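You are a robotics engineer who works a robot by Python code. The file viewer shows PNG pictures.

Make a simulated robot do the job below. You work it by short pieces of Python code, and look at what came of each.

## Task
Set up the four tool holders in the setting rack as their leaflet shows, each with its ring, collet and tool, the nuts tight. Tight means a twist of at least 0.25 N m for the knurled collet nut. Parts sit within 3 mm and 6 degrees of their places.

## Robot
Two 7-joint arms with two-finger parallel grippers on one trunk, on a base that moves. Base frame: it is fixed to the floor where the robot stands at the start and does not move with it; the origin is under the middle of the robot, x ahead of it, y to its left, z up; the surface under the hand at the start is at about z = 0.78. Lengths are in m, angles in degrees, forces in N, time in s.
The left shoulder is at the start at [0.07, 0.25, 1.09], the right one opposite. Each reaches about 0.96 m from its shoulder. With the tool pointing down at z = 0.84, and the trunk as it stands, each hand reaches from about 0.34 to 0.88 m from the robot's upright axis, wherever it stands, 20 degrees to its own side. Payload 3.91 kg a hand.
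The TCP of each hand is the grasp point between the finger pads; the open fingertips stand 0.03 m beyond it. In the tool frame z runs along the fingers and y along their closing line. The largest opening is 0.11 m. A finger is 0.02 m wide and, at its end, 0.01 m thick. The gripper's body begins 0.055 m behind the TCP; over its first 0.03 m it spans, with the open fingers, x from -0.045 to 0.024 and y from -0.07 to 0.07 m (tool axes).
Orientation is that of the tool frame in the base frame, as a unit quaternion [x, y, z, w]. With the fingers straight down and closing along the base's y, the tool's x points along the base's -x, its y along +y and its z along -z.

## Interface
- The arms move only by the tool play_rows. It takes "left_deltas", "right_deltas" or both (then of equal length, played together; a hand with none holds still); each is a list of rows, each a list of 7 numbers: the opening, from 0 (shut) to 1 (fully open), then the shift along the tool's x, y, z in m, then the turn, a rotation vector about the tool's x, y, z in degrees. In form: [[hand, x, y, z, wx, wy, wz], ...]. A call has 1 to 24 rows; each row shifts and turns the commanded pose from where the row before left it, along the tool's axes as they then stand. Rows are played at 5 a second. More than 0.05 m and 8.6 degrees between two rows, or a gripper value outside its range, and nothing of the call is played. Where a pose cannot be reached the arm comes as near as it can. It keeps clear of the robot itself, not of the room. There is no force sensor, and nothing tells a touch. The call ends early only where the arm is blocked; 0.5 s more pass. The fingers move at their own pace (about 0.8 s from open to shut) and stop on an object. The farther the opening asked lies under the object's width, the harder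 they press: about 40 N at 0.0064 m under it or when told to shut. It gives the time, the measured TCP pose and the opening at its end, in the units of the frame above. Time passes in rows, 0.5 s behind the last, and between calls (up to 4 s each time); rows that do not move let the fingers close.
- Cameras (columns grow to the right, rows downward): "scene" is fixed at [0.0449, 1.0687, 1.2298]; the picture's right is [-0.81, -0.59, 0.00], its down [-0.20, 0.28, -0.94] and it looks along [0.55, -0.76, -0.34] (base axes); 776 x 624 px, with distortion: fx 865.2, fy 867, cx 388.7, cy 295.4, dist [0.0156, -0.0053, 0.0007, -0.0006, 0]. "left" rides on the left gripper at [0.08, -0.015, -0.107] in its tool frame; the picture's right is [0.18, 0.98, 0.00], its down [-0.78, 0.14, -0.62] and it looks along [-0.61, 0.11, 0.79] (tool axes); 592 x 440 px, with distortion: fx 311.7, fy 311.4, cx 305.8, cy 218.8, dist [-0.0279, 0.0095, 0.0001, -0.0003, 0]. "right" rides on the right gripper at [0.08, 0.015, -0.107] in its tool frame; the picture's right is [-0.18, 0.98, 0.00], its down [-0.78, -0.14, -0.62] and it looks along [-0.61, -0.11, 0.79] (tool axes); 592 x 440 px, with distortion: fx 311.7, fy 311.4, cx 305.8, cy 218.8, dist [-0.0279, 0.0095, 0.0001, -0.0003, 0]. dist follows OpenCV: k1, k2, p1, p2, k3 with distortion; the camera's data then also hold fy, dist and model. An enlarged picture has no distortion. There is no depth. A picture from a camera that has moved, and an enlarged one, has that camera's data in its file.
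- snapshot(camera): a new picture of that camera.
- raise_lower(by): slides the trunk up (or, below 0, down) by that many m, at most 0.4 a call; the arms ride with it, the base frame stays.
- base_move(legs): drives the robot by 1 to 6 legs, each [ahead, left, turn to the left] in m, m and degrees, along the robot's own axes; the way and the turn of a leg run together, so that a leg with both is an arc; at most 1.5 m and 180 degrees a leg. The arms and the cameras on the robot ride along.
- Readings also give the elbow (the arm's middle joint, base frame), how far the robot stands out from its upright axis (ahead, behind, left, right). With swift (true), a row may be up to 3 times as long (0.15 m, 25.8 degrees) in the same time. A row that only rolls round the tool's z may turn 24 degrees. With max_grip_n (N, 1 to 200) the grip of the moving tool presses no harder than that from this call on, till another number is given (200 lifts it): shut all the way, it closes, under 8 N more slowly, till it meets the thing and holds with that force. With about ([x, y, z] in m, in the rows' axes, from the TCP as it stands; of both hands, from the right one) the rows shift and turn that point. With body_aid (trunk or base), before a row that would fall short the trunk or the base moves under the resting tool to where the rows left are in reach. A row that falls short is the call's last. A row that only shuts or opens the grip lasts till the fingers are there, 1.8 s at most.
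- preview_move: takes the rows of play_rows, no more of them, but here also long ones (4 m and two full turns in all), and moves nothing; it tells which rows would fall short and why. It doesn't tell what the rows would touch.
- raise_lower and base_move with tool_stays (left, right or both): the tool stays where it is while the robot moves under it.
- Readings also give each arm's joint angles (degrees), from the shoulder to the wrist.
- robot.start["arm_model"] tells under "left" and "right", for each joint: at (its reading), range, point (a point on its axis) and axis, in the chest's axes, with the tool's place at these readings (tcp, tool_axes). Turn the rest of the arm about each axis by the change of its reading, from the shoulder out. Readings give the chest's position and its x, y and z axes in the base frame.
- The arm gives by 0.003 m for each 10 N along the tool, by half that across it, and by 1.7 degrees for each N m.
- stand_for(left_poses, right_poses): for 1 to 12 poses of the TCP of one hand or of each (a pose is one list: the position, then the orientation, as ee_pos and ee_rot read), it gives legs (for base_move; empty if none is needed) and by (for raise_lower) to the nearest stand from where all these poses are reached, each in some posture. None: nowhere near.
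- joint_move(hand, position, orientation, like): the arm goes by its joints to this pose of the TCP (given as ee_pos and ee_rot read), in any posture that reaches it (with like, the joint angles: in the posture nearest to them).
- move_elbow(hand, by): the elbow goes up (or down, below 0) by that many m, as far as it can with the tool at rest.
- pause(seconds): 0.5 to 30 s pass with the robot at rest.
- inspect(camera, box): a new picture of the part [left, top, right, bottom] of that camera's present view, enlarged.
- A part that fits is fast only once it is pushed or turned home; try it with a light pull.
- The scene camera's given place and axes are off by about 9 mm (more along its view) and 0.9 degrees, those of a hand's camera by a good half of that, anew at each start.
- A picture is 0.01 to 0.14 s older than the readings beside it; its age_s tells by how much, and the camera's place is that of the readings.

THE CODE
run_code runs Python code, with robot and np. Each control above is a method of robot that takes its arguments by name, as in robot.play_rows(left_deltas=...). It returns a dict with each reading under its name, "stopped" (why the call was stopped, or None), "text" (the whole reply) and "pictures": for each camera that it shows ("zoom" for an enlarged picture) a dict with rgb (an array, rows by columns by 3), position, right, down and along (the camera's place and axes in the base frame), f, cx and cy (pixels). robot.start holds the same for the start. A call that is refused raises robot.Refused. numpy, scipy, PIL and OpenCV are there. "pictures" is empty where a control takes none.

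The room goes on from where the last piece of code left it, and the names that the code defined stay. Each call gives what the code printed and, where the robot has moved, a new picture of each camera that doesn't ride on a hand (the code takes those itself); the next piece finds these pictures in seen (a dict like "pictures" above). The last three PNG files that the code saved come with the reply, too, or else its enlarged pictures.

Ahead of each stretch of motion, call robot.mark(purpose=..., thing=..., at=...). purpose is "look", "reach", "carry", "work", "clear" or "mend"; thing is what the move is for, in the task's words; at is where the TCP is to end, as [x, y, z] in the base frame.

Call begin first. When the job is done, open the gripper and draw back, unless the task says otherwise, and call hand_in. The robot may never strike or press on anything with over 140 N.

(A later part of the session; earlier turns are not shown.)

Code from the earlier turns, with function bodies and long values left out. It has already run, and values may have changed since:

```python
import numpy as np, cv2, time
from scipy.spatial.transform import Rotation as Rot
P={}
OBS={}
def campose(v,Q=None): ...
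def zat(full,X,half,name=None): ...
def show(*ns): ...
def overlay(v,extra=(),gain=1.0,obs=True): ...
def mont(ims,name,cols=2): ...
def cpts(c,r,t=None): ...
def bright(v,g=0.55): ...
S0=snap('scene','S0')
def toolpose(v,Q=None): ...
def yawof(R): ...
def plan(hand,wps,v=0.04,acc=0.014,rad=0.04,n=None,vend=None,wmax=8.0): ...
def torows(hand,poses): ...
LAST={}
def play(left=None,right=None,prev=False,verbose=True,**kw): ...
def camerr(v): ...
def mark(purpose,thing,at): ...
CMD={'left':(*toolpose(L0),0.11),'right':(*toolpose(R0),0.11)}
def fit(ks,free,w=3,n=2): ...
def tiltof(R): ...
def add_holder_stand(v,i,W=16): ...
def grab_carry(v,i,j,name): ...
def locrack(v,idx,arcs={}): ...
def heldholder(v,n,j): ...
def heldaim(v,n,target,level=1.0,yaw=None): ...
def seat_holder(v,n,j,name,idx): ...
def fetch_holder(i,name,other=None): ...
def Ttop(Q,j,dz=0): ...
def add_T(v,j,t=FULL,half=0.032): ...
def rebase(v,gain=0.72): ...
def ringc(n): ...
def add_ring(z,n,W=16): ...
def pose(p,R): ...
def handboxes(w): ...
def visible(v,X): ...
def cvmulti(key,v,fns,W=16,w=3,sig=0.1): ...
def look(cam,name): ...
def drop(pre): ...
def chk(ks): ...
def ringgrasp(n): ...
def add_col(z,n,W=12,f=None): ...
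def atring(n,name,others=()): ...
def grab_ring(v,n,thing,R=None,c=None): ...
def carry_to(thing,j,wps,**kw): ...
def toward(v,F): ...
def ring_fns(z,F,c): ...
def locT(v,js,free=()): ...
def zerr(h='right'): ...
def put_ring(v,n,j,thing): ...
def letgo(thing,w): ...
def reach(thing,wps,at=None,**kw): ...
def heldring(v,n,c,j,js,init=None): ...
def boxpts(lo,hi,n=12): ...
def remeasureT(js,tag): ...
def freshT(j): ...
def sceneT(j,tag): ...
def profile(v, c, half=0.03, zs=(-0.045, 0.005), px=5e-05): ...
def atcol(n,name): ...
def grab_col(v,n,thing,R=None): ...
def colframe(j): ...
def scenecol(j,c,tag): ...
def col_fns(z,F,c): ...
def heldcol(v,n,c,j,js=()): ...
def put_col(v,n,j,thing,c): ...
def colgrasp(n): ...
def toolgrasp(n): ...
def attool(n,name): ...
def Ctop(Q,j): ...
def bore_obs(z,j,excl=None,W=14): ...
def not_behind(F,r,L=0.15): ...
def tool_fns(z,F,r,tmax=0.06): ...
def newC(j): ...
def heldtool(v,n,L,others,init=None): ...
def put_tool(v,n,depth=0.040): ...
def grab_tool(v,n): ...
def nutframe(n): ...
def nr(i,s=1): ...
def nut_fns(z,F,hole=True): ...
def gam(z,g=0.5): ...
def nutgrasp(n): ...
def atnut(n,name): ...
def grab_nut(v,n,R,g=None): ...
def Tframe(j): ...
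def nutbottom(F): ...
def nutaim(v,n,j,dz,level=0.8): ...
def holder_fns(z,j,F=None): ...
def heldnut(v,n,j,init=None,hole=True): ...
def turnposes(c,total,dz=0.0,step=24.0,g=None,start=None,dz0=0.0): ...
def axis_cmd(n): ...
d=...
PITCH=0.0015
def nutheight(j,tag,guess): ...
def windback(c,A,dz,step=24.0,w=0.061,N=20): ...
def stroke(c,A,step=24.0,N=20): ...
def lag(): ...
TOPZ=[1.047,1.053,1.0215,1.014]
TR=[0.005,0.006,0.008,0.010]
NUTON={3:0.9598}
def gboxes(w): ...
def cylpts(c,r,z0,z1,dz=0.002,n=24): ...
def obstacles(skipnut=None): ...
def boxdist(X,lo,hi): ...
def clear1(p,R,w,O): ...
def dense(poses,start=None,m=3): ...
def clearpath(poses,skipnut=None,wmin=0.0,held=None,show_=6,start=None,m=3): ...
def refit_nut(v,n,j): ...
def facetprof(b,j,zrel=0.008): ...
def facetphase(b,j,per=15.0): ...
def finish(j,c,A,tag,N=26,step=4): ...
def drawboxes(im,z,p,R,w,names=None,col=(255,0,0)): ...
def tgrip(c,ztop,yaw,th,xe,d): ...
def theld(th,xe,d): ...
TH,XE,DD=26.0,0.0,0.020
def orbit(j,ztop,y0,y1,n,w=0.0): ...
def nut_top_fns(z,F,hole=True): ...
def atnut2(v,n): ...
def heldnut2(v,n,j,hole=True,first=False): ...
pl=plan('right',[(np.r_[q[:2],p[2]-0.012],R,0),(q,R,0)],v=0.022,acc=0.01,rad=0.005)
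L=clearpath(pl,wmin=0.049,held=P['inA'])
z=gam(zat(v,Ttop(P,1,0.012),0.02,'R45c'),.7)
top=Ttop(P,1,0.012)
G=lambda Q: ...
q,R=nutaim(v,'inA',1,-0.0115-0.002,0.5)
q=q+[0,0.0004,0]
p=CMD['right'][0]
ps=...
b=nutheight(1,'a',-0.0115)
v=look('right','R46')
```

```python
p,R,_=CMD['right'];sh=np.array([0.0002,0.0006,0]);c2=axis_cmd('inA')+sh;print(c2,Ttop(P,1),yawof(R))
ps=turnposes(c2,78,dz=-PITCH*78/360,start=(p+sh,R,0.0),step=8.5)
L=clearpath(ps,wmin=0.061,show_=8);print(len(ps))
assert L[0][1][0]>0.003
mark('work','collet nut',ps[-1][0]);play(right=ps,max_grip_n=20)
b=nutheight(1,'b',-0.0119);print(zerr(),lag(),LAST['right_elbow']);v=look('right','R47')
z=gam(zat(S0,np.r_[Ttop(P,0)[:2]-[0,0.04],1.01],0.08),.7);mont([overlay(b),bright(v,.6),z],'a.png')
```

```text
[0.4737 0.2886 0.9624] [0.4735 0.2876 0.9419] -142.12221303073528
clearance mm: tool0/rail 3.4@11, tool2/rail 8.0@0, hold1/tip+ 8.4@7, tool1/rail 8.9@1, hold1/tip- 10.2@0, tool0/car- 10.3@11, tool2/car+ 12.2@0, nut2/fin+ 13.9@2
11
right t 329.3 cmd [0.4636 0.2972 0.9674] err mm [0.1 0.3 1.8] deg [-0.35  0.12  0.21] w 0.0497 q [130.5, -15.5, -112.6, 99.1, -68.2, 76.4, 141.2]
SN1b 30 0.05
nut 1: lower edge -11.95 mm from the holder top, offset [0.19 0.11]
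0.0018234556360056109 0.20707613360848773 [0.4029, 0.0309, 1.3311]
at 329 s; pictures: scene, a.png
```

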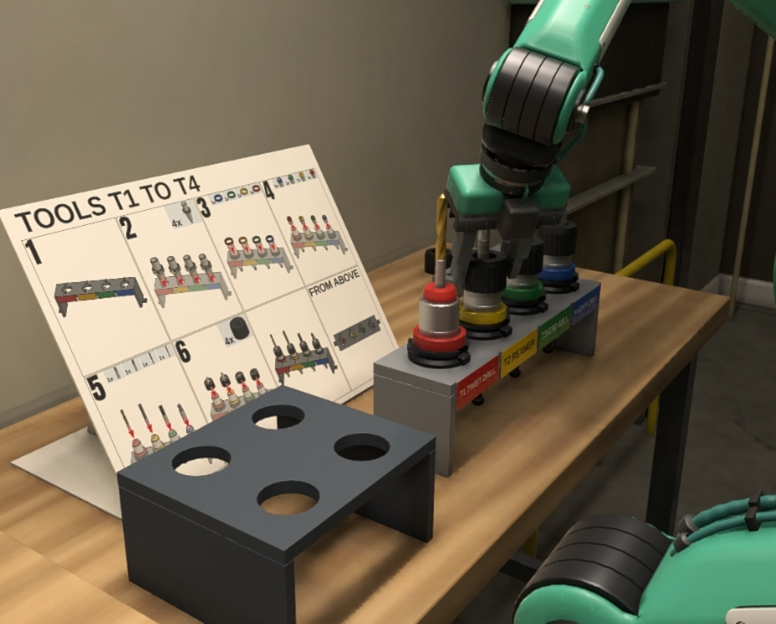

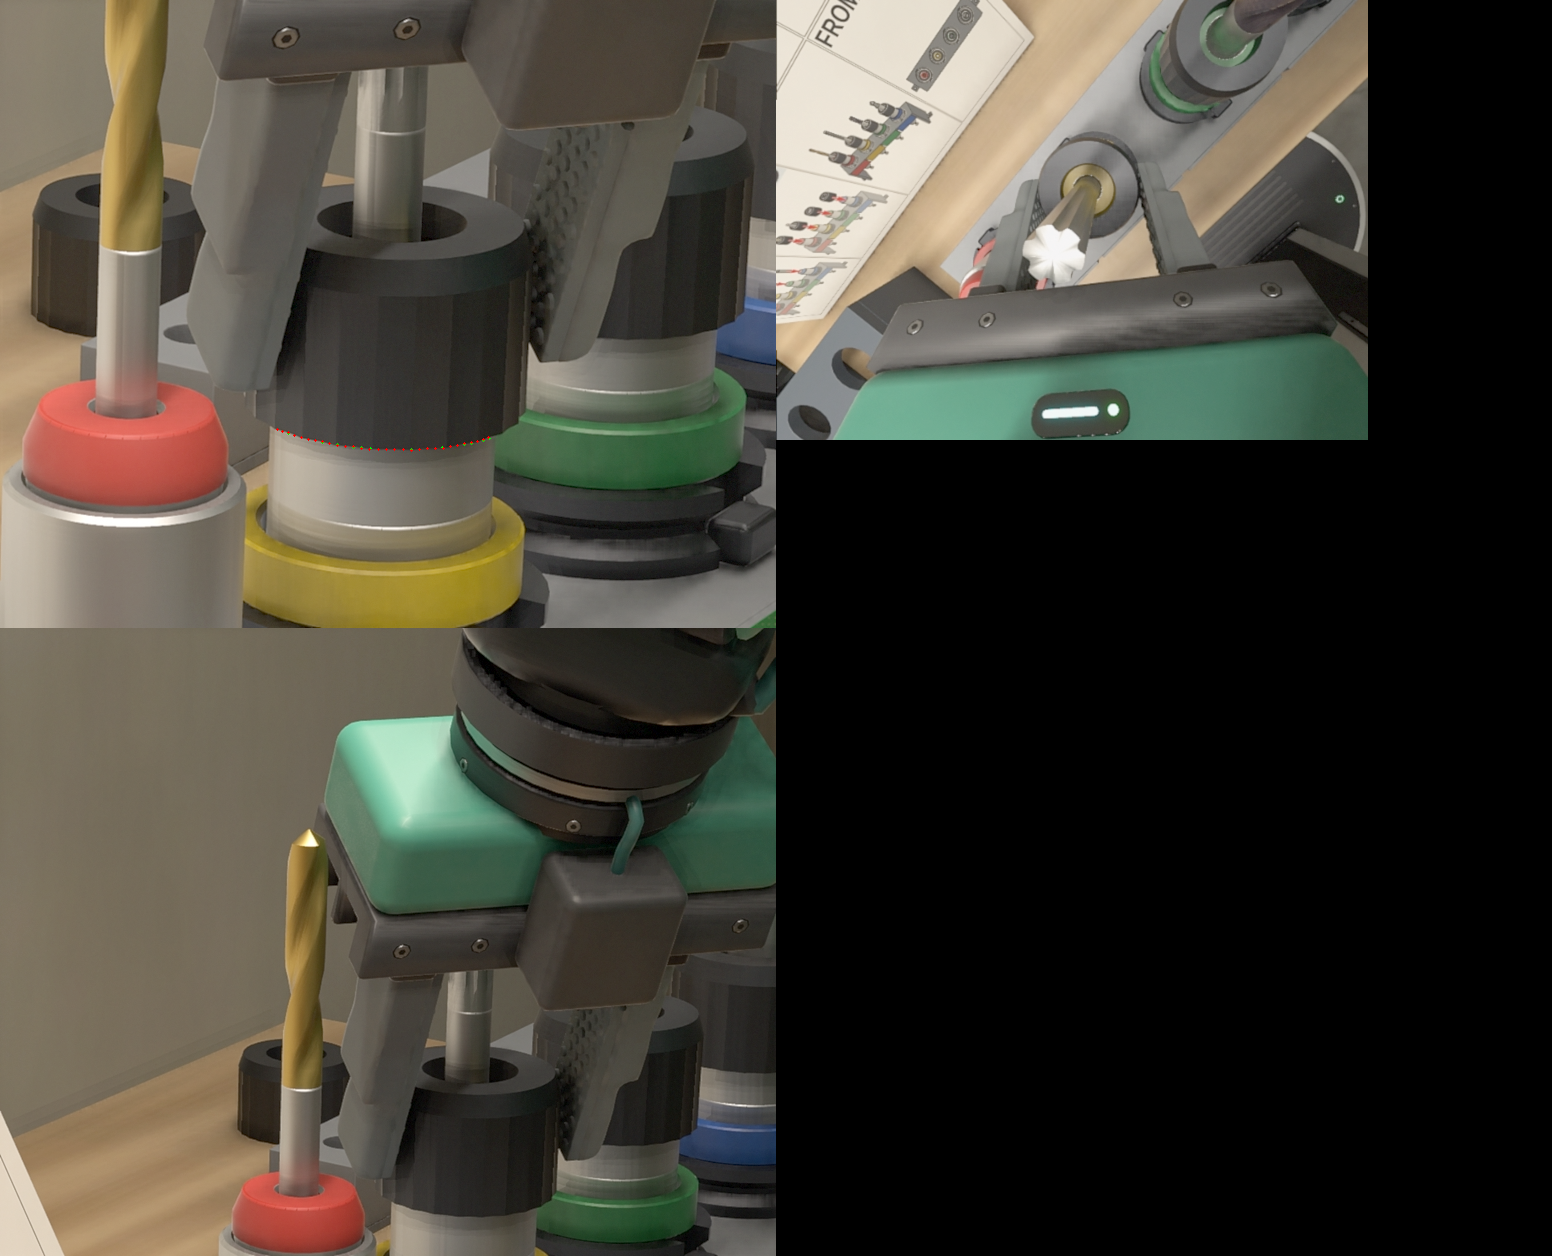

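```python
def cycle(j,c,A,B,dz,tag,N=20,w=0.061,check=False):
    p,R,_=CMD['right'];wb=turnposes(c,-A,dz=dz,g=w,step=8.5);cl=(wb[-1][0],wb[-1][1],0.0)
    st=turnposes(c,B,dz=-PITCH*B/360,step=8.5,start=cl);ps=[(p,R,w)]+wb+[cl]+st
    if check: L=clearpath(ps,wmin=0.048,show_=6);assert L[0][1][0]>0.003
    h0=P['N%d'%j][2];mark('work','collet nut',ps[-1][0]);play(right=ps,max_grip_n=N)
    b=nutheight(j,tag,h0-PITCH*B/360);d=(h0-P['N%d'%j][2]);print('   sank %.2f (due %.2f) lag %.2f'%(d*1000,PITCH*B/0.36,lag()));return b,d
b,d=cycle(1,c2,81,81,0.0021,'c',check=True)
assert 0.00018<d<0.0005
b,d=cycle(1,c2,81,81,0.00034,'d')
v=look('right','R48');mont([overlay(b),bright(v,.6)],'a.png')
```

```text
clearance mm: hold1/tip+ 1.9@20, tool0/rail 3.4@24, hold1/tip- 3.8@12, tool2/rail 4.0@12, hold1/fin+ 8.3@0, tool1/rail 8.8@12
Traceback (most recent call last):
  File "code135", line 7, in <module>
    b,d=cycle(1,c2,81,81,0.0021,'c',check=True)
        ~~~~~^^^^^^^^^^^^^^^^^^^^^^^^^^^^^^^^^^
  File "code135", line 4, in cycle
    if check: L=clearpath(ps,wmin=0.048,show_=6);assert L[0][1][0]>0.003
                                                        ^^^^^^^^^^^^^^^^
AssertionError
at 329 s; pictures: none, as the robot has not moved
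```

```python
def cycle(j,c,A,B,dz,tag,N=20,w=0.061,check=False):
    p,R,_=CMD['right'];wb=turnposes(c,-A,dz=dz,g=w,step=8.5);cl=(wb[-1][0],wb[-1][1],0.0)
    st=turnposes(c,B,dz=-PITCH*B/360,step=8.5,start=cl);ps=[(p,R,w)]+wb+[cl]+st
    if check: L=[l for l in clearpath(ps,wmin=0.048,show_=6) if l[0][0]!='hold%d'%j];assert L[0][1][0]>0.003
    h0=P['N%d'%j][2];mark('work','collet nut',ps[-1][0]);play(right=ps,max_grip_n=N)
    b=nutheight(j,tag,h0-PITCH*B/360);d=(h0-P['N%d'%j][2]);print('   sank %.2f (due %.2f) lag %.2f'%(d*1000,PITCH*B/0.36,lag()));return b,d
b,d=cycle(1,c2,81,81,0.0021,'c',check=True)
assert 0.00018<d<0.0005
b,d=cycle(1,c2,81,81,0.00034,'d')
v=look('right','R48');mont([overlay(b),bright(v,.6)],'a.png')
```

```text
clearance mm: hold1/tip+ 1.9@20, tool0/rail 3.4@24, hold1/tip- 3.8@12, tool2/rail 4.0@12, hold1/fin+ 8.3@0, tool1/rail 8.8@12
right t 335.5 cmd [0.4636 0.2972 0.9691] err mm [ 1.8 -1.5  1.2] deg [-0.36  0.01  0.11] w 0.0497 q [130.5, -15.1, -112.4, 99.3, -68.5, 76.6, 141.3]
SN1c 30 0.06
nut 1: lower edge -12.28 mm from the holder top, offset [0.03 0.01]
   sank 0.33 (due 0.34) lag 0.11
right t 341.9 cmd [0.4636 0.2972 0.9691] err mm [-0.5 -1.6 -0.3] deg [-0.23 -0.04  0.03] w 0.0482 q [130.1, -15.2, -112.3, 99.1, -68.7, 76.9, 141.6]
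SN1d 30 0.05
nut 1: lower edge -12.66 mm from the holder top, offset [0.04 0.02]
   sank 0.38 (due 0.34) lag 0.03
at 342 s; pictures: scene, a.png
```

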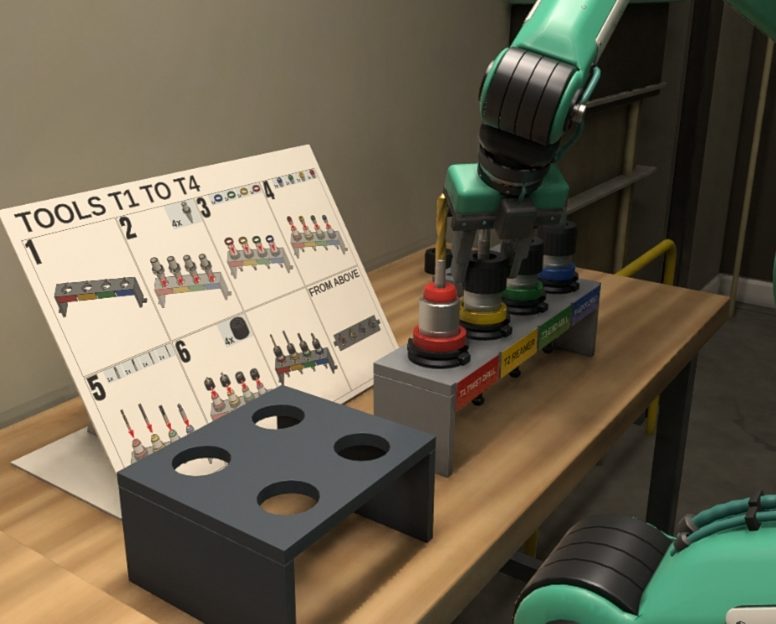

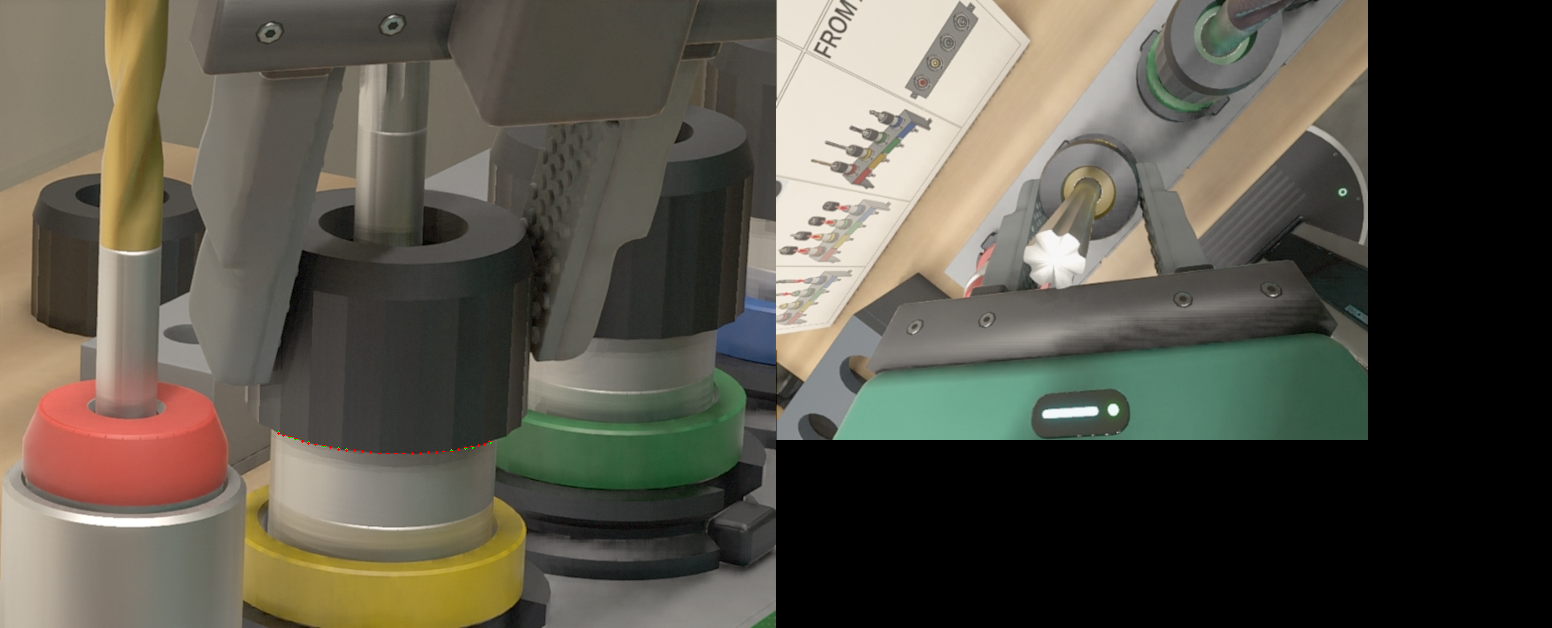

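```python
for i in range(9):
    b,d=cycle(1,c2,81,81,0.0002,'e%d'%i)
    if not(0.00018<d<0.0005) or lag()>0.6: print('odd');break
v=look('right','R49');mont([overlay(b),bright(v,.6)],'a.png');print(facetphase(b,1))
```

```text
right t 348.3 cmd [0.4636 0.2972 0.969 ] err mm [-1.  -1.2 -0.5] deg [-0.32  0.12  0.1 ] w 0.0494 q [130.0, -15.2, -112.2, 99.2, -68.8, 77.1, 141.8]
SN1e0 30 0.05
nut 1: lower edge -12.99 mm from the holder top, offset [ 0. -0.]
   sank 0.33 (due 0.34) lag 0.10
right t 354.5 cmd [0.4636 0.2972 0.9689] err mm [ 0.6 -1.6 -0.4] deg [-0.45 -0.22  0.09] w 0.0497 q [130.1, -15.3, -112.3, 99.3, -68.9, 77.0, 141.8]
SN1e1 30 0.04
nut 1: lower edge -13.30 mm from the holder top, offset [-0.16 -0.09]
   sank 0.30 (due 0.34) lag 0.09
right t 361.0 cmd [0.4636 0.2972 0.9687] err mm [-1.8 -1.4 -0.9] deg [-0.19 -0.17  0.17] w 0.0482 q [129.6, -15.0, -111.8, 99.6, -69.4, 77.3, 142.2]
SN1e2 30 0.06
nut 1: lower edge -13.71 mm from the holder top, offset [-0.23 -0.13]
   sank 0.41 (due 0.34) lag 0.17
right t 367.4 cmd [0.4636 0.2972 0.9686] err mm [-1.8 -2.2 -0.1] deg [-0.42 -0.23 -0.01] w 0.0495 q [130.0, -15.2, -112.0, 99.4, -69.1, 77.3, 142.2]
SN1e3 30 0.08
nut 1: lower edge -14.10 mm from the holder top, offset [-0.45 -0.25]
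   sank 0.40 (due 0.34) lag -0.01
right t 373.7 cmd [0.4636 0.2972 0.9685] err mm [-2.4  0.6 -0.5] deg [-0.03  0.27  0.17] w 0.0496 q [129.4, -15.0, -111.6, 99.4, -69.3, 77.5, 142.1]
SN1e4 30 0.07
nut 1: lower edge -14.48 mm from the holder top, offset [-0.43 -0.24]
   sank 0.38 (due 0.34) lag 0.17
right t 380.1 cmd [0.4636 0.2972 0.9683] err mm [-2.2  0.  -0. ] deg [-0.05  0.28  0.28] w 0.0481 q [129.0, -14.7, -111.2, 99.4, -69.6, 77.9, 142.2]
SN1e5 30 0.06
nut 1: lower edge -14.82 mm from the holder top, offset [-0.43 -0.24]
   sank 0.34 (due 0.34) lag 0.28
right t 386.5 cmd [0.4636 0.2972 0.9682] err mm [-2.  -0.2  0. ] deg [-0.36  0.01  0.11] w 0.0495 q [129.2, -15.0, -111.5, 99.5, -69.7, 77.9, 142.3]
SN1e6 30 0.07
nut 1: lower edge -15.15 mm from the holder top, offset [-0.45 -0.25]
   sank 0.34 (due 0.34) lag 0.11
right t 392.7 cmd [0.4636 0.2972 0.968 ] err mm [-2.1  0.1  0.6] deg [-0.49 -0.09 -0.05] w 0.0497 q [129.3, -15.1, -111.4, 99.2, -69.4, 78.2, 142.3]
SN1e7 30 0.05
nut 1: lower edge -15.51 mm from the holder top, offset [-0.44 -0.24]
   sank 0.36 (due 0.34) lag -0.05
right t 398.8 cmd [0.4636 0.2972 0.9679] err mm [-2.3 -0.3  0.2] deg [-0.14  0.19  0.49] w 0.0481 q [128.9, -14.5, -111.0, 99.7, -69.9, 78.0, 142.1]
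SN1e8 30 0.08
nut 1: lower edge -15.73 mm from the holder top, offset [-0.52 -0.29]
   sank 0.22 (due 0.34) lag 0.49
(np.float64(3.478564027890301), np.float64(0.4814186643951924))
at 399 s; pictures: scene, a.png
```

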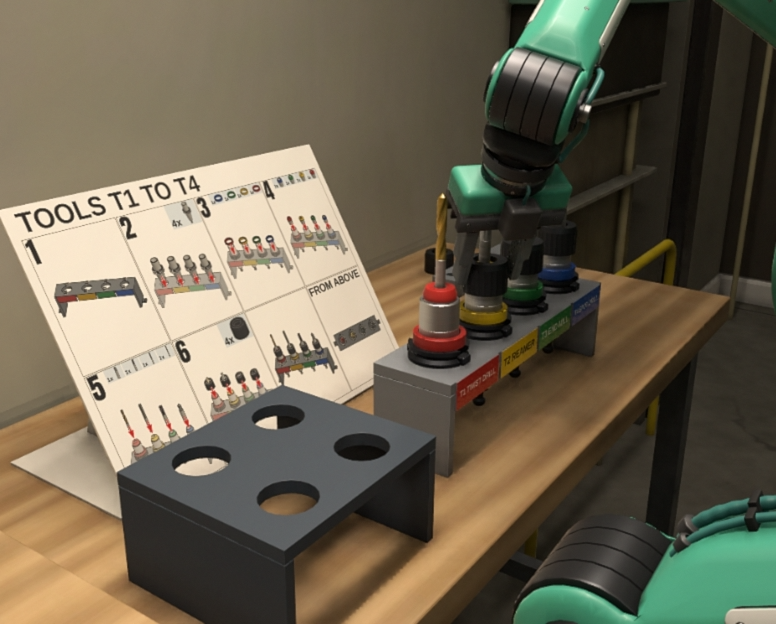

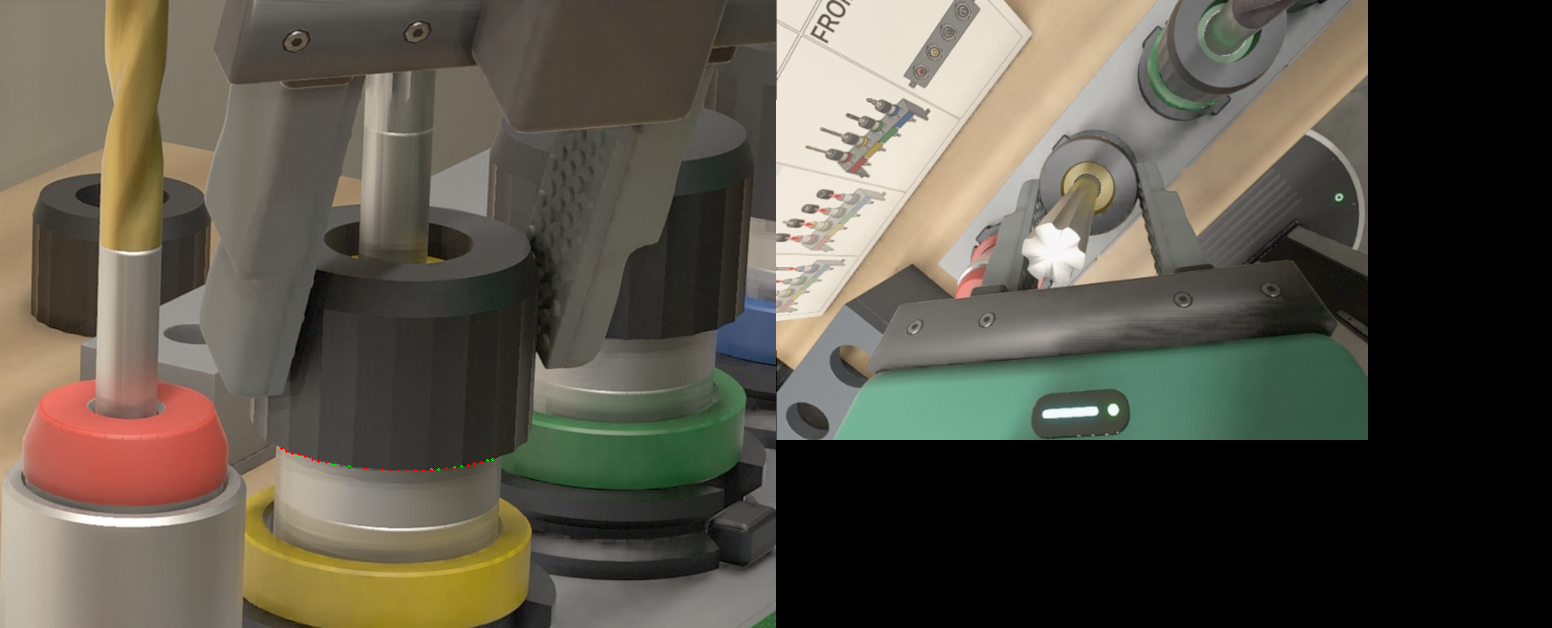

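```python
def cycle(j,c,A,B,dz,tag,N=20,w=0.061,check=False,sh=(0,0,0),step=8.5):
    p,R,_=CMD['right'];sh=np.array(sh,float);c+=sh;wb=turnposes(c,-A,dz=dz,g=w,step=8.5,start=(p+sh,R,w));cl=(wb[-1][0],wb[-1][1],0.0)
    st=turnposes(c,B,dz=-PITCH*B/360,step=step,start=cl);ps=[(p,R,w)]+wb+[cl]+st
    if check: L=[l for l in clearpath(ps,wmin=0.048,show_=6) if l[0][0]!='hold%d'%j];assert L[0][1][0]>0.002
    h0=P['N%d'%j][2];mark('work','collet nut',ps[-1][0]);play(right=ps,max_grip_n=N)
    b=nutheight(j,tag,h0-PITCH*B/360);d=(h0-P['N%d'%j][2]);print('   sank %.2f (due %.2f) lag %.2f phase %.1f'%(d*1000,PITCH*B/0.36,lag(),facetphase(b,j)[0]));return b,d
b,d=cycle(1,c2,60,60,0.0002,'f',sh=(0.001,0,0),check=True)
mont([overlay(b)],'a.png')
```

```text
clearance mm: hold1/tip+ 1.4@18, tool0/rail 2.8@20, hold1/tip- 3.7@11, hold1/fin+ 7.7@18, tool1/rail 8.2@9, hold1/fin- 9.6@10
right t 404.6 cmd [0.4646 0.2972 0.9679] err mm [-4.2  0.6  1.7] deg [-0.16  0.17  0.01] w 0.0482 q [128.6, -14.7, -110.8, 99.4, -70.0, 78.5, 142.7]
SN1f 30 0.05
nut 1: lower edge -16.06 mm from the holder top, offset [-0.43 -0.24]
   sank 0.33 (due 0.25) lag 0.01 phase 1.3
at 405 s; pictures: scene, a.png
```

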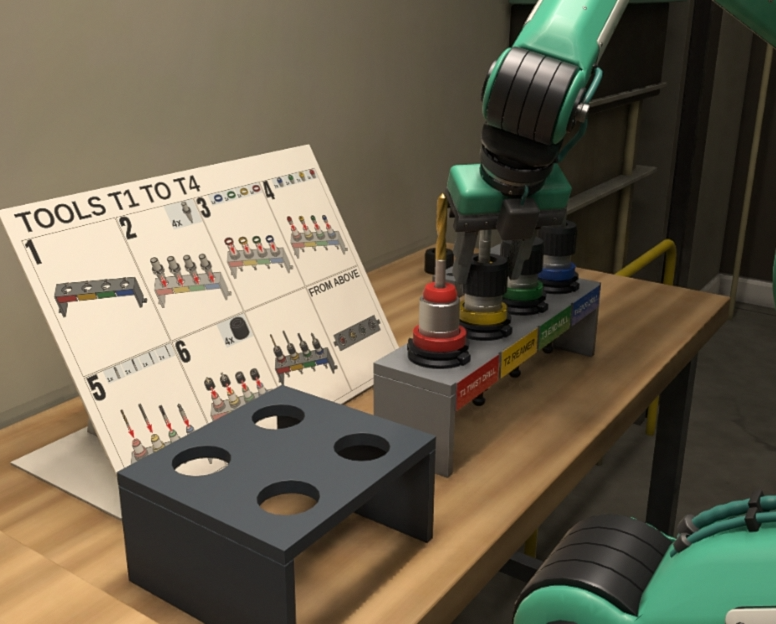

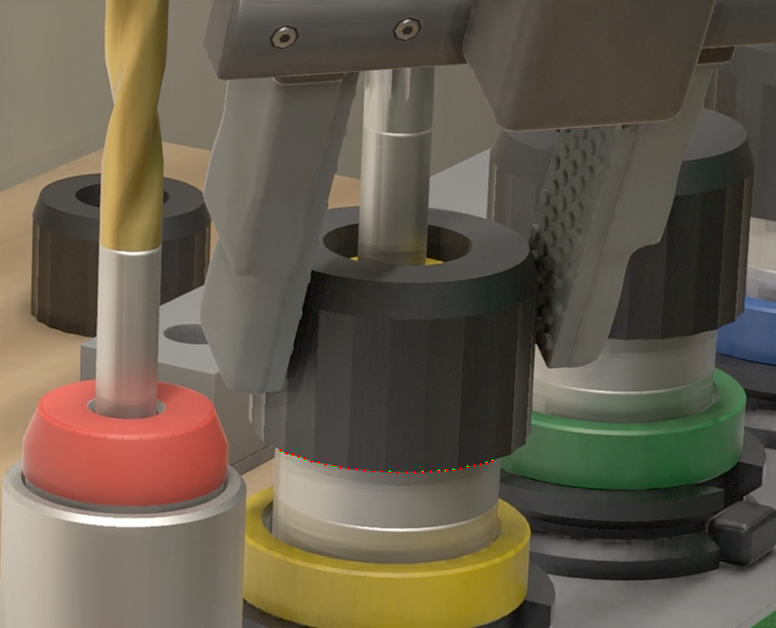

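```python
print(LAST['text'])
def handonnut(name,j):
    v=look('right',name);n='N%d'%j
    def F(Q): c=Q[n];return Ttop(Q,j,0.034)+c[:3],np.eye(3)
    c=F(P)[0];a=gam(zat(v,c-[0,0,0.005],0.04,name+'n'),.6);o=campose(a)[0];fa=[];top=Ttop(P,j)
    for fn,t,pol,ch in nut_top_fns(a,F,True):
        X=fn(P,o,t);m=np.ones(len(t),bool)
        for zz in np.linspace(c[2]-0.006,TOPZ[j],25):
            q=o+(X-o)*((zz-o[2])/(X[:,2]-o[2]))[:,None];m&=np.linalg.norm(q[:,:2]-top[:2],axis=1)>TR[j]+0.002
        fa.append((fn,t[m],pol,ch))
    ks=cvmulti(name+'n',a,fa,24,3);fit(ks,[v['deps'][1]]);chk(ks);camerr(v)
    p,R=toolpose(v);h=R.T@(c-p);print('nut top in tool',(h*1000).round(1),'nominal',(theld(TH,XE,DD)[:3]*1000).round(1))
    for k in ks: del OBS[k]
    return v,a
v,a=handonnut('R50',1)
z=gam(zat(S0,np.r_[Ttop(P,0)[:2]-[0,0.02],1.03],0.04),.7);mont([a,z],'a.png')
```

```text
time: 404.6
left_ee_pos: [0.1581, 0.7246, 0.763]
left_ee_rot: [-0.422, 0.907, 0.001, 0.001]
left_gripper_width: 0.058
left_joint angles: [82.0, 137.9, -114.6, 132.7, 73.0, -64.1, 47.2]
left_elbow: [-0.1738, 0.6905, 1.1191]
right_ee_pos: [0.4604, 0.2978, 0.9696]
right_ee_rot: [0.916, -0.334, 0.209, 0.078]
right_gripper_width: 0.0482
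right_joint angles: [128.6, -14.7, -110.8, 99.4, -70.0, 78.5, 142.7]
right_elbow: [0.4128, 0.0257, 1.324]
right joints allow a turn about the tool's z of: [30.0, -310.0]
trunk travel left (down, up): [-0.525, 0.415]
robot x, y, heading: [0.0389, 0.1567, 0.1]
stands out: [0.459, 0.294, 0.623, 0.32]
chest position: [0.0416, 0.1589, 1.0905]
chest axes: [[1.0, -0.0001, -0.0015], [0.0001, 1.0, -0.0025], [0.0015, 0.0025, 1.0]]
R50n 27 0.04 | R50n.1 19 0.03
cam-pose [0.4612 0.2974 0.9694] err mm [-3.45  0.26  1.57] deg [-0.17  0.06 -0.01]
nut top in tool [ 9.9  0.  15.4] nominal [ 8.8  0.  12. ]
at 405 s; pictures: a.png
```

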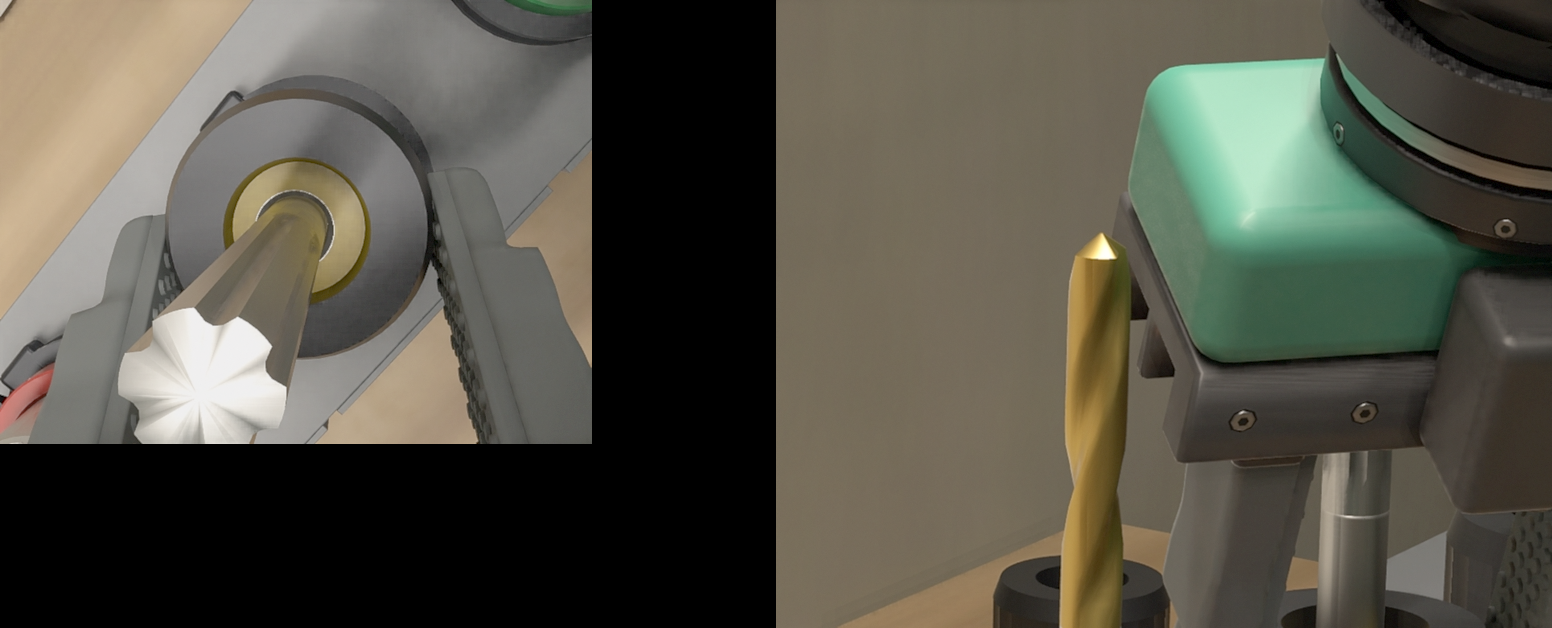

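```python
def recentre(v,j,gain=0.72):
    p,R=toolpose(v);q,S,g=CMD['right'];CMD['right']=(q+gain*(p-q),S,g)
    c=Ttop(P,j)+np.r_[P['N%d'%j][:2]*0.5,0];ztop=c[2]+0.034+P['N%d'%j][2]
    t,_=tgrip(c,ztop,yawof(S),TH,XE+0.001,DD);return c,t-CMD['right'][0]
c2,sh=recentre(v,1);print(sh*1000)
cc=c2-sh*[1,1,0]
b,d=cycle(1,cc,60,30,sh[2],'g',N=30,sh=sh*[1,1,0],check=True,step=6.5);c2=cc
mont([overlay(b)],'a.png')
```

```text
[ 0.4192 -0.8693 -2.5937]
clearance mm: hold1/tip+ 2.9@0, hold1/tip- 2.9@15, tool0/rail 4.2@0, hold1/fin- 8.6@17, hold1/fin+ 8.8@12, tool0/car- 10.2@1
right t 409.7 cmd [0.4595 0.2899 0.9663] err mm [-2.4 -0.9  2. ] deg [-0.22 -0.04  0.08] w 0.0482 q [127.9, -8.9, -109.3, 109.1, -82.8, 70.3, 123.2]
SN1g 30 0.05
nut 1: lower edge -16.17 mm from the holder top, offset [-0.46 -0.26]
   sank 0.11 (due 0.12) lag 0.08 phase 1.5
at 410 s; pictures: scene, a.png
```

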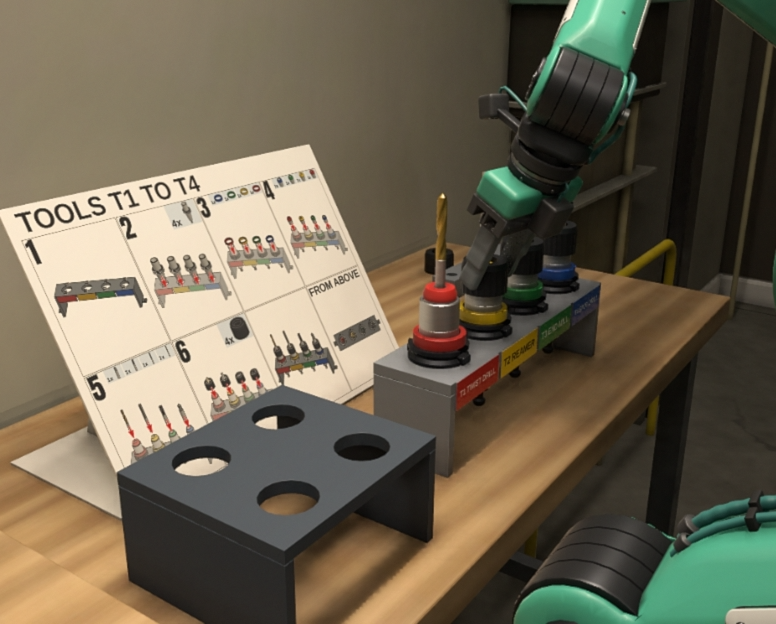

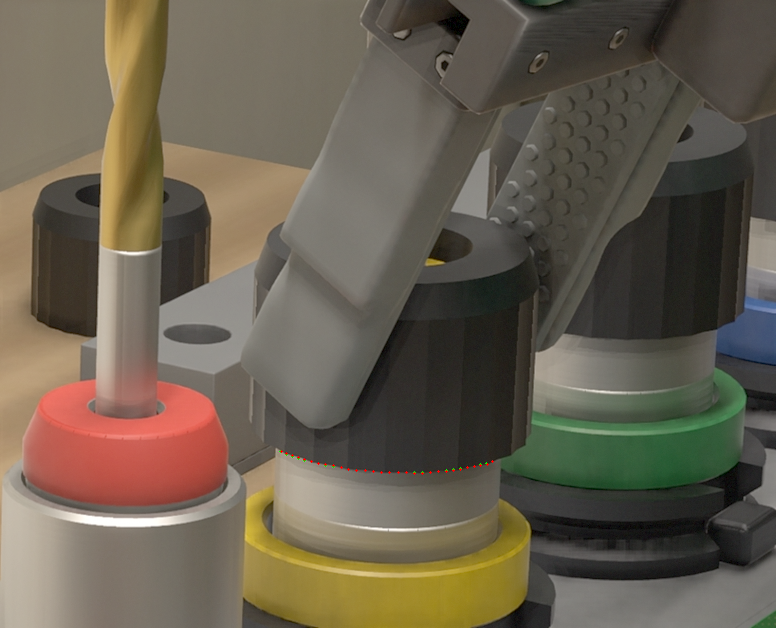

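```python
ph0=1.5
ps=turnposes(c2,29,dz=-0.0001,step=6.5);clearpath(ps,wmin=0.048)
ph=finish(1,c2,29,'h',N=30,step=6.5);print('turned mod 15',(ph0-ph+3)%15-3)
```

```text
clearance mm: hold1/tip- 2.8@4, hold1/tip+ 3.2@1, tool0/rail 5.6@6, hold1/fin- 8.5@6, hold1/fin+ 8.8@2, tool1/rail 10.5@4
right t 411.1 cmd [0.4624 0.2963 0.9663] err mm [-1.   0.6  1.9] deg [-0.22  0.18  0.38] w 0.0482 q [128.0, -14.4, -110.7, 99.9, -71.1, 78.4, 142.0]
SN1h 30 0.06
nut 1: lower edge -16.28 mm from the holder top, offset [-0.47 -0.26]
lag 0.38 zerr 1.9 phase 3.53 (0.42)
turned mod 15 -2.0250077911042945
at 411 s; pictures: scene, 724_zoom.png
```

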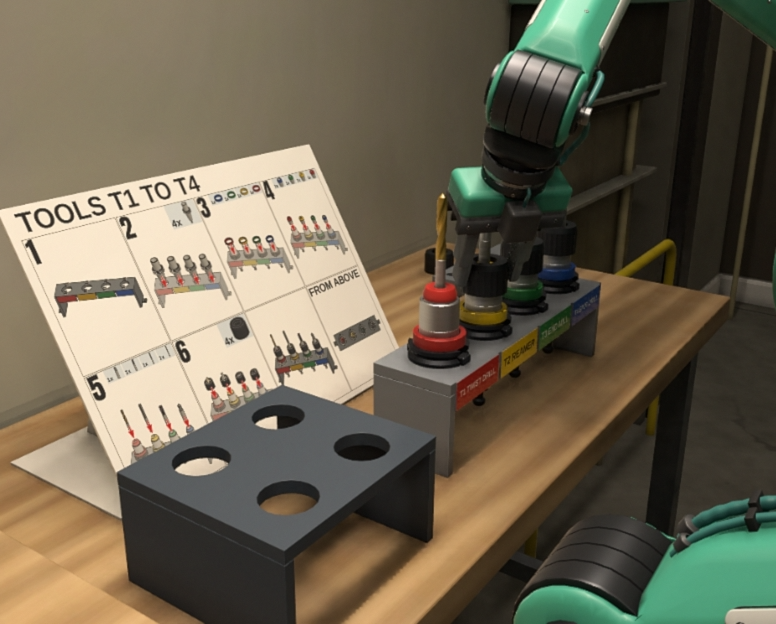

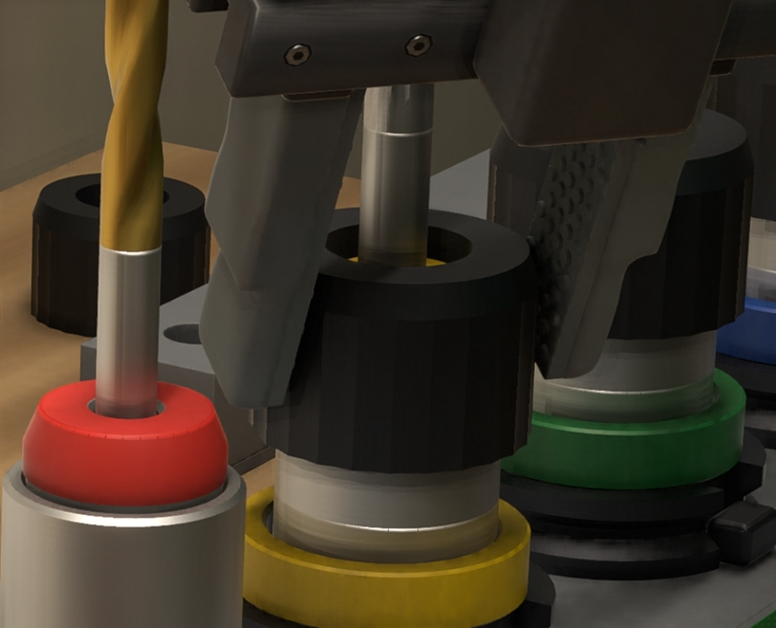

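```python
b,d=cycle(1,c2,60,25,0.0,'i',N=30,step=6)
```

```text
right t 415.8 cmd [0.4593 0.2885 0.9662] err mm [ 0.2  0.5 -0.5] deg [-0.2  -0.09  0.68] w 0.0482 q [127.2, -7.1, -109.1, 111.1, -85.6, 68.4, 118.4]
SN1i 30 0.08
nut 1: lower edge -16.10 mm from the holder top, offset [-0.62 -0.34]
   sank -0.18 (due 0.10) lag 0.68 phase -5.0
at 416 s; pictures: scene, 727_zoom.png
```

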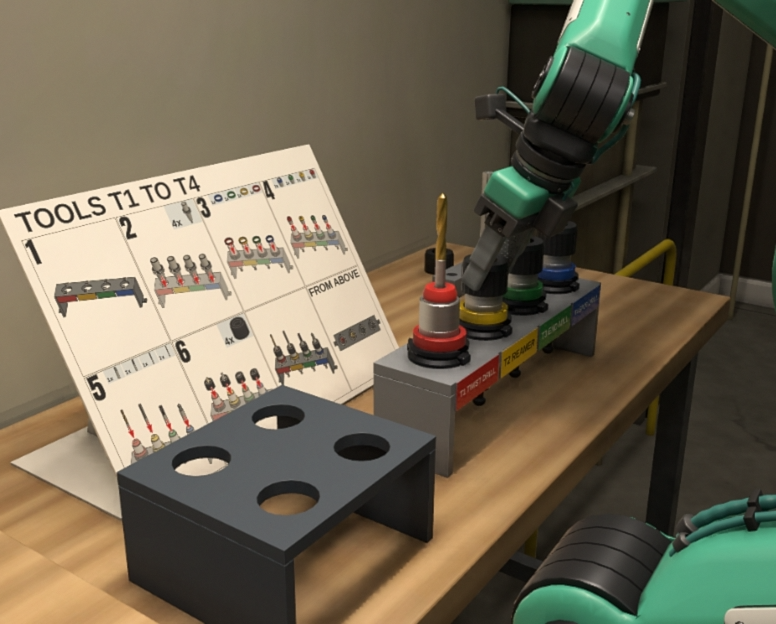

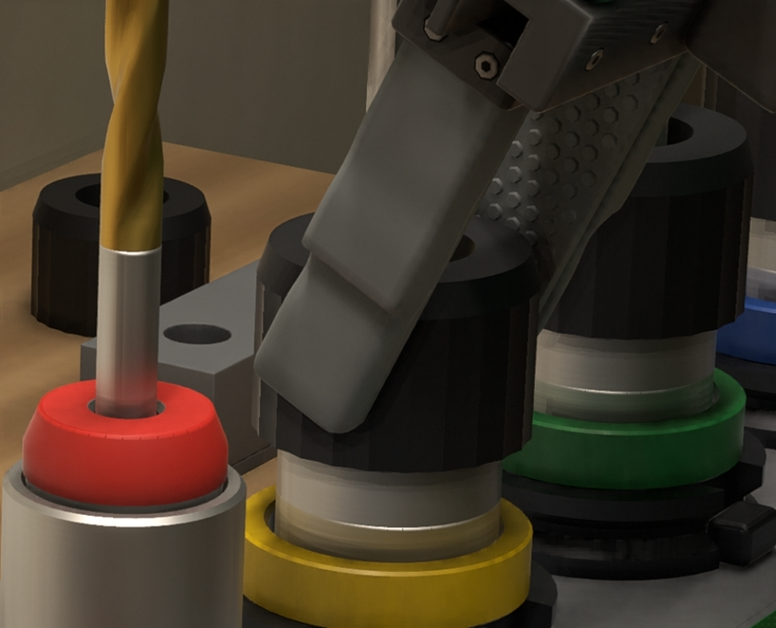

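```python
ph0=-5.0
ph=finish(1,c2,10,'j',N=30,step=4);print('turned',(ph0-ph+3)%15-3)
```

```text
right t 416.8 cmd [0.4597 0.2909 0.9662] err mm [-1.2 -1.  -0.8] deg [-0.27  0.12  0.75] w 0.0482 q [128.2, -9.6, -109.7, 108.2, -81.3, 70.9, 125.4]
SN1j 30 0.09
nut 1: lower edge -16.11 mm from the holder top, offset [-0.6  -0.33]
lag 0.75 zerr -0.8 phase -0.41 (0.35)
turned 10.408120527758529
at 417 s; pictures: scene, 730_zoom.png
```

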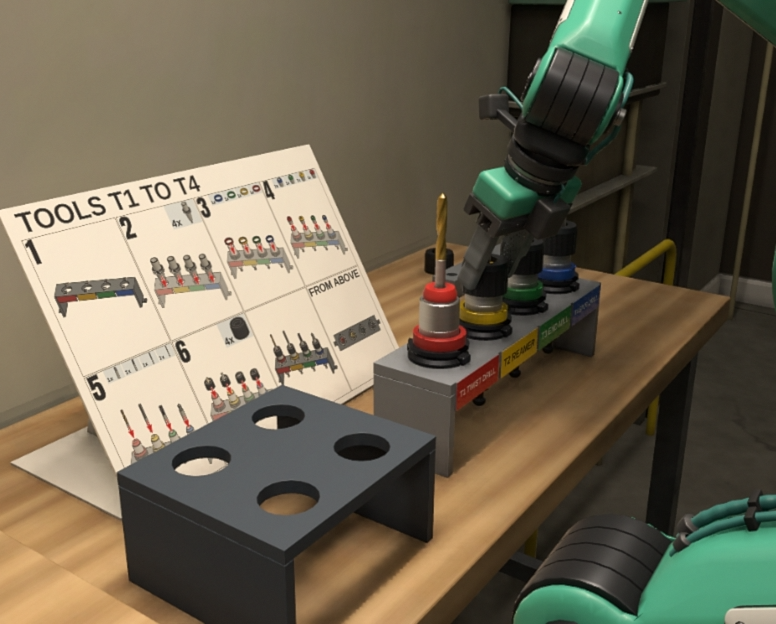

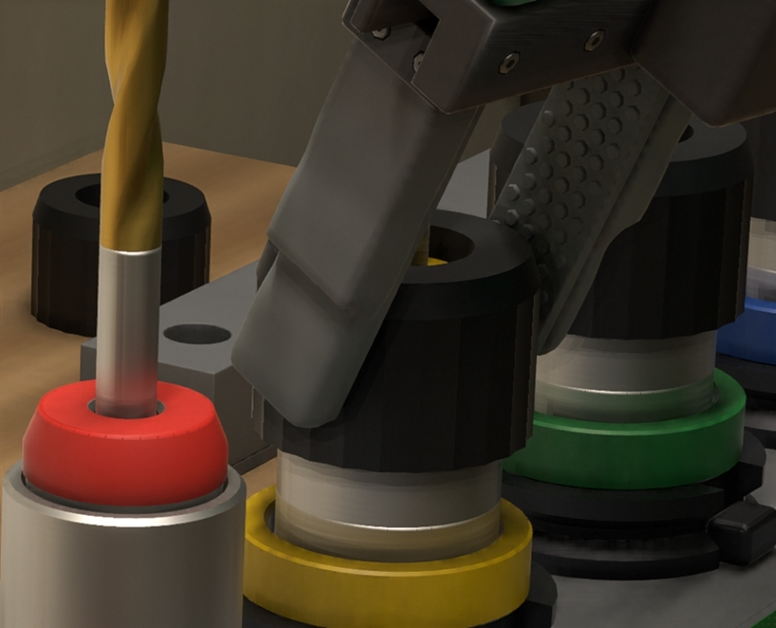

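```python
ph0=ph
ph=finish(1,c2,14,'k',N=30,step=5);print('turned',(ph0-ph+0.5)%15-0.5)
```

```text
right t 417.8 cmd [0.4609 0.2941 0.9662] err mm [ 0.1 -0.2  0. ] deg [-0.22  0.09  1.03] w 0.0482 q [128.4, -12.4, -110.2, 103.9, -75.8, 74.9, 134.5]
SN1k 30 0.07
nut 1: lower edge -16.15 mm from the holder top, offset [-0.6  -0.33]
lag 1.03 zerr 0.0 phase 1.09 (0.45)
turned 13.50374175462376
at 418 s; pictures: scene, 733_zoom.png
```

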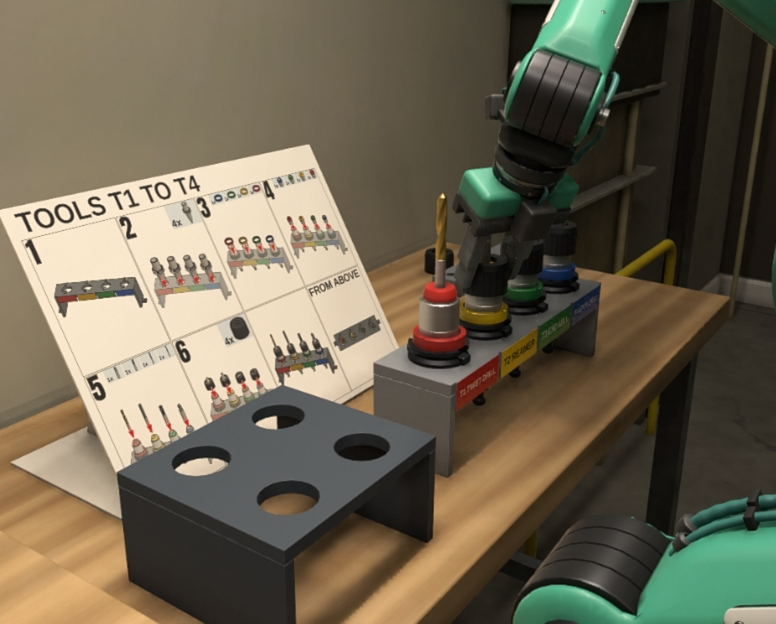

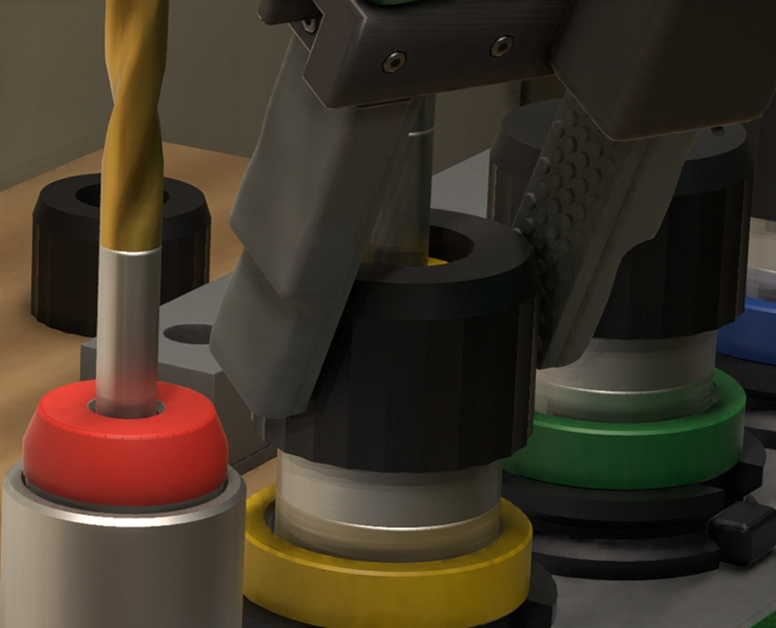

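```python
l0=lag()
p,R,_=CMD['right'];yw=yawof(R);u=np.array([np.cos(np.radians(yw)),np.sin(np.radians(yw)),0])
mark('clear','collet nut',p+0.045*u+[0,0,0.05])
play(right=[(p,R,0.066)])
print('spring-back',l0-lag(),yw)
b=nutheight(1,'rel',-0.016);print(facetphase(b,1));NUTON[1]=0.9598
for a,bb in ((-140,-230),(-140,-240),(-140,-250)):
    o=orbit(0,0.9598,a,bb,12);t=robot.preview_move(right_deltas=torows('right',[(o[0][0]+[0,0,0.12],o[0][1],0.06)]+o))['text'];print(bb,t)
o=orbit(0,0.9598,-140,-260,7)
print(robot.stand_for(right_poses=[list(map(float,np.r_[x[0],Rot.from_matrix(x[1]).as_quat()])) for x in o])['text'])
```

```text
right t 418.5 cmd [0.4609 0.2941 0.9662] err mm [-1.6 -0.6 -1. ] deg [-0.28  0.05  0.17] w 0.0662 q [128.4, -12.7, -110.2, 103.5, -75.3, 75.2, 135.1]
spring-back 0.8620888736114776 151.87778696926472
SN1rel 30 0.09
nut 1: lower edge -16.13 mm from the holder top, offset [-0.59 -0.33]
(np.float64(-0.038052888771763674), np.float64(0.403528867613677))
-230 every row is in reach
-240 right hand would fall short: row 13 (row 13: joint 2 at its end (1 is at the shoulder); short by 0.003 m and 9.0 degrees; no clear posture reaches the last pose from here; it does with the base 0.071 m ahead and 0.071 to the left; it does with the tool turned by [7.0, -12.0, 7.0] degrees about the base axes; with body_aid the robot looks for a place from which the rows are in reach)
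-250 right hand would fall short: row 12, 13 (row 12: joint 2, 6 at its end (1 is at the shoulder); short by 0.003 m and 6.0 degrees; no clear posture reaches the last pose from here; it does with the base 0.071 m ahead and 0.071 to the left; it does with the tool turned by [5.0, -13.0, 7.0] degrees about the base axes; with body_aid the robot looks for a place from which the rows are in reach)
legs: [[0.0, 0.075, 0.0]]
by: 0.0
at 419 s; pictures: scene, 736_zoom.png
```

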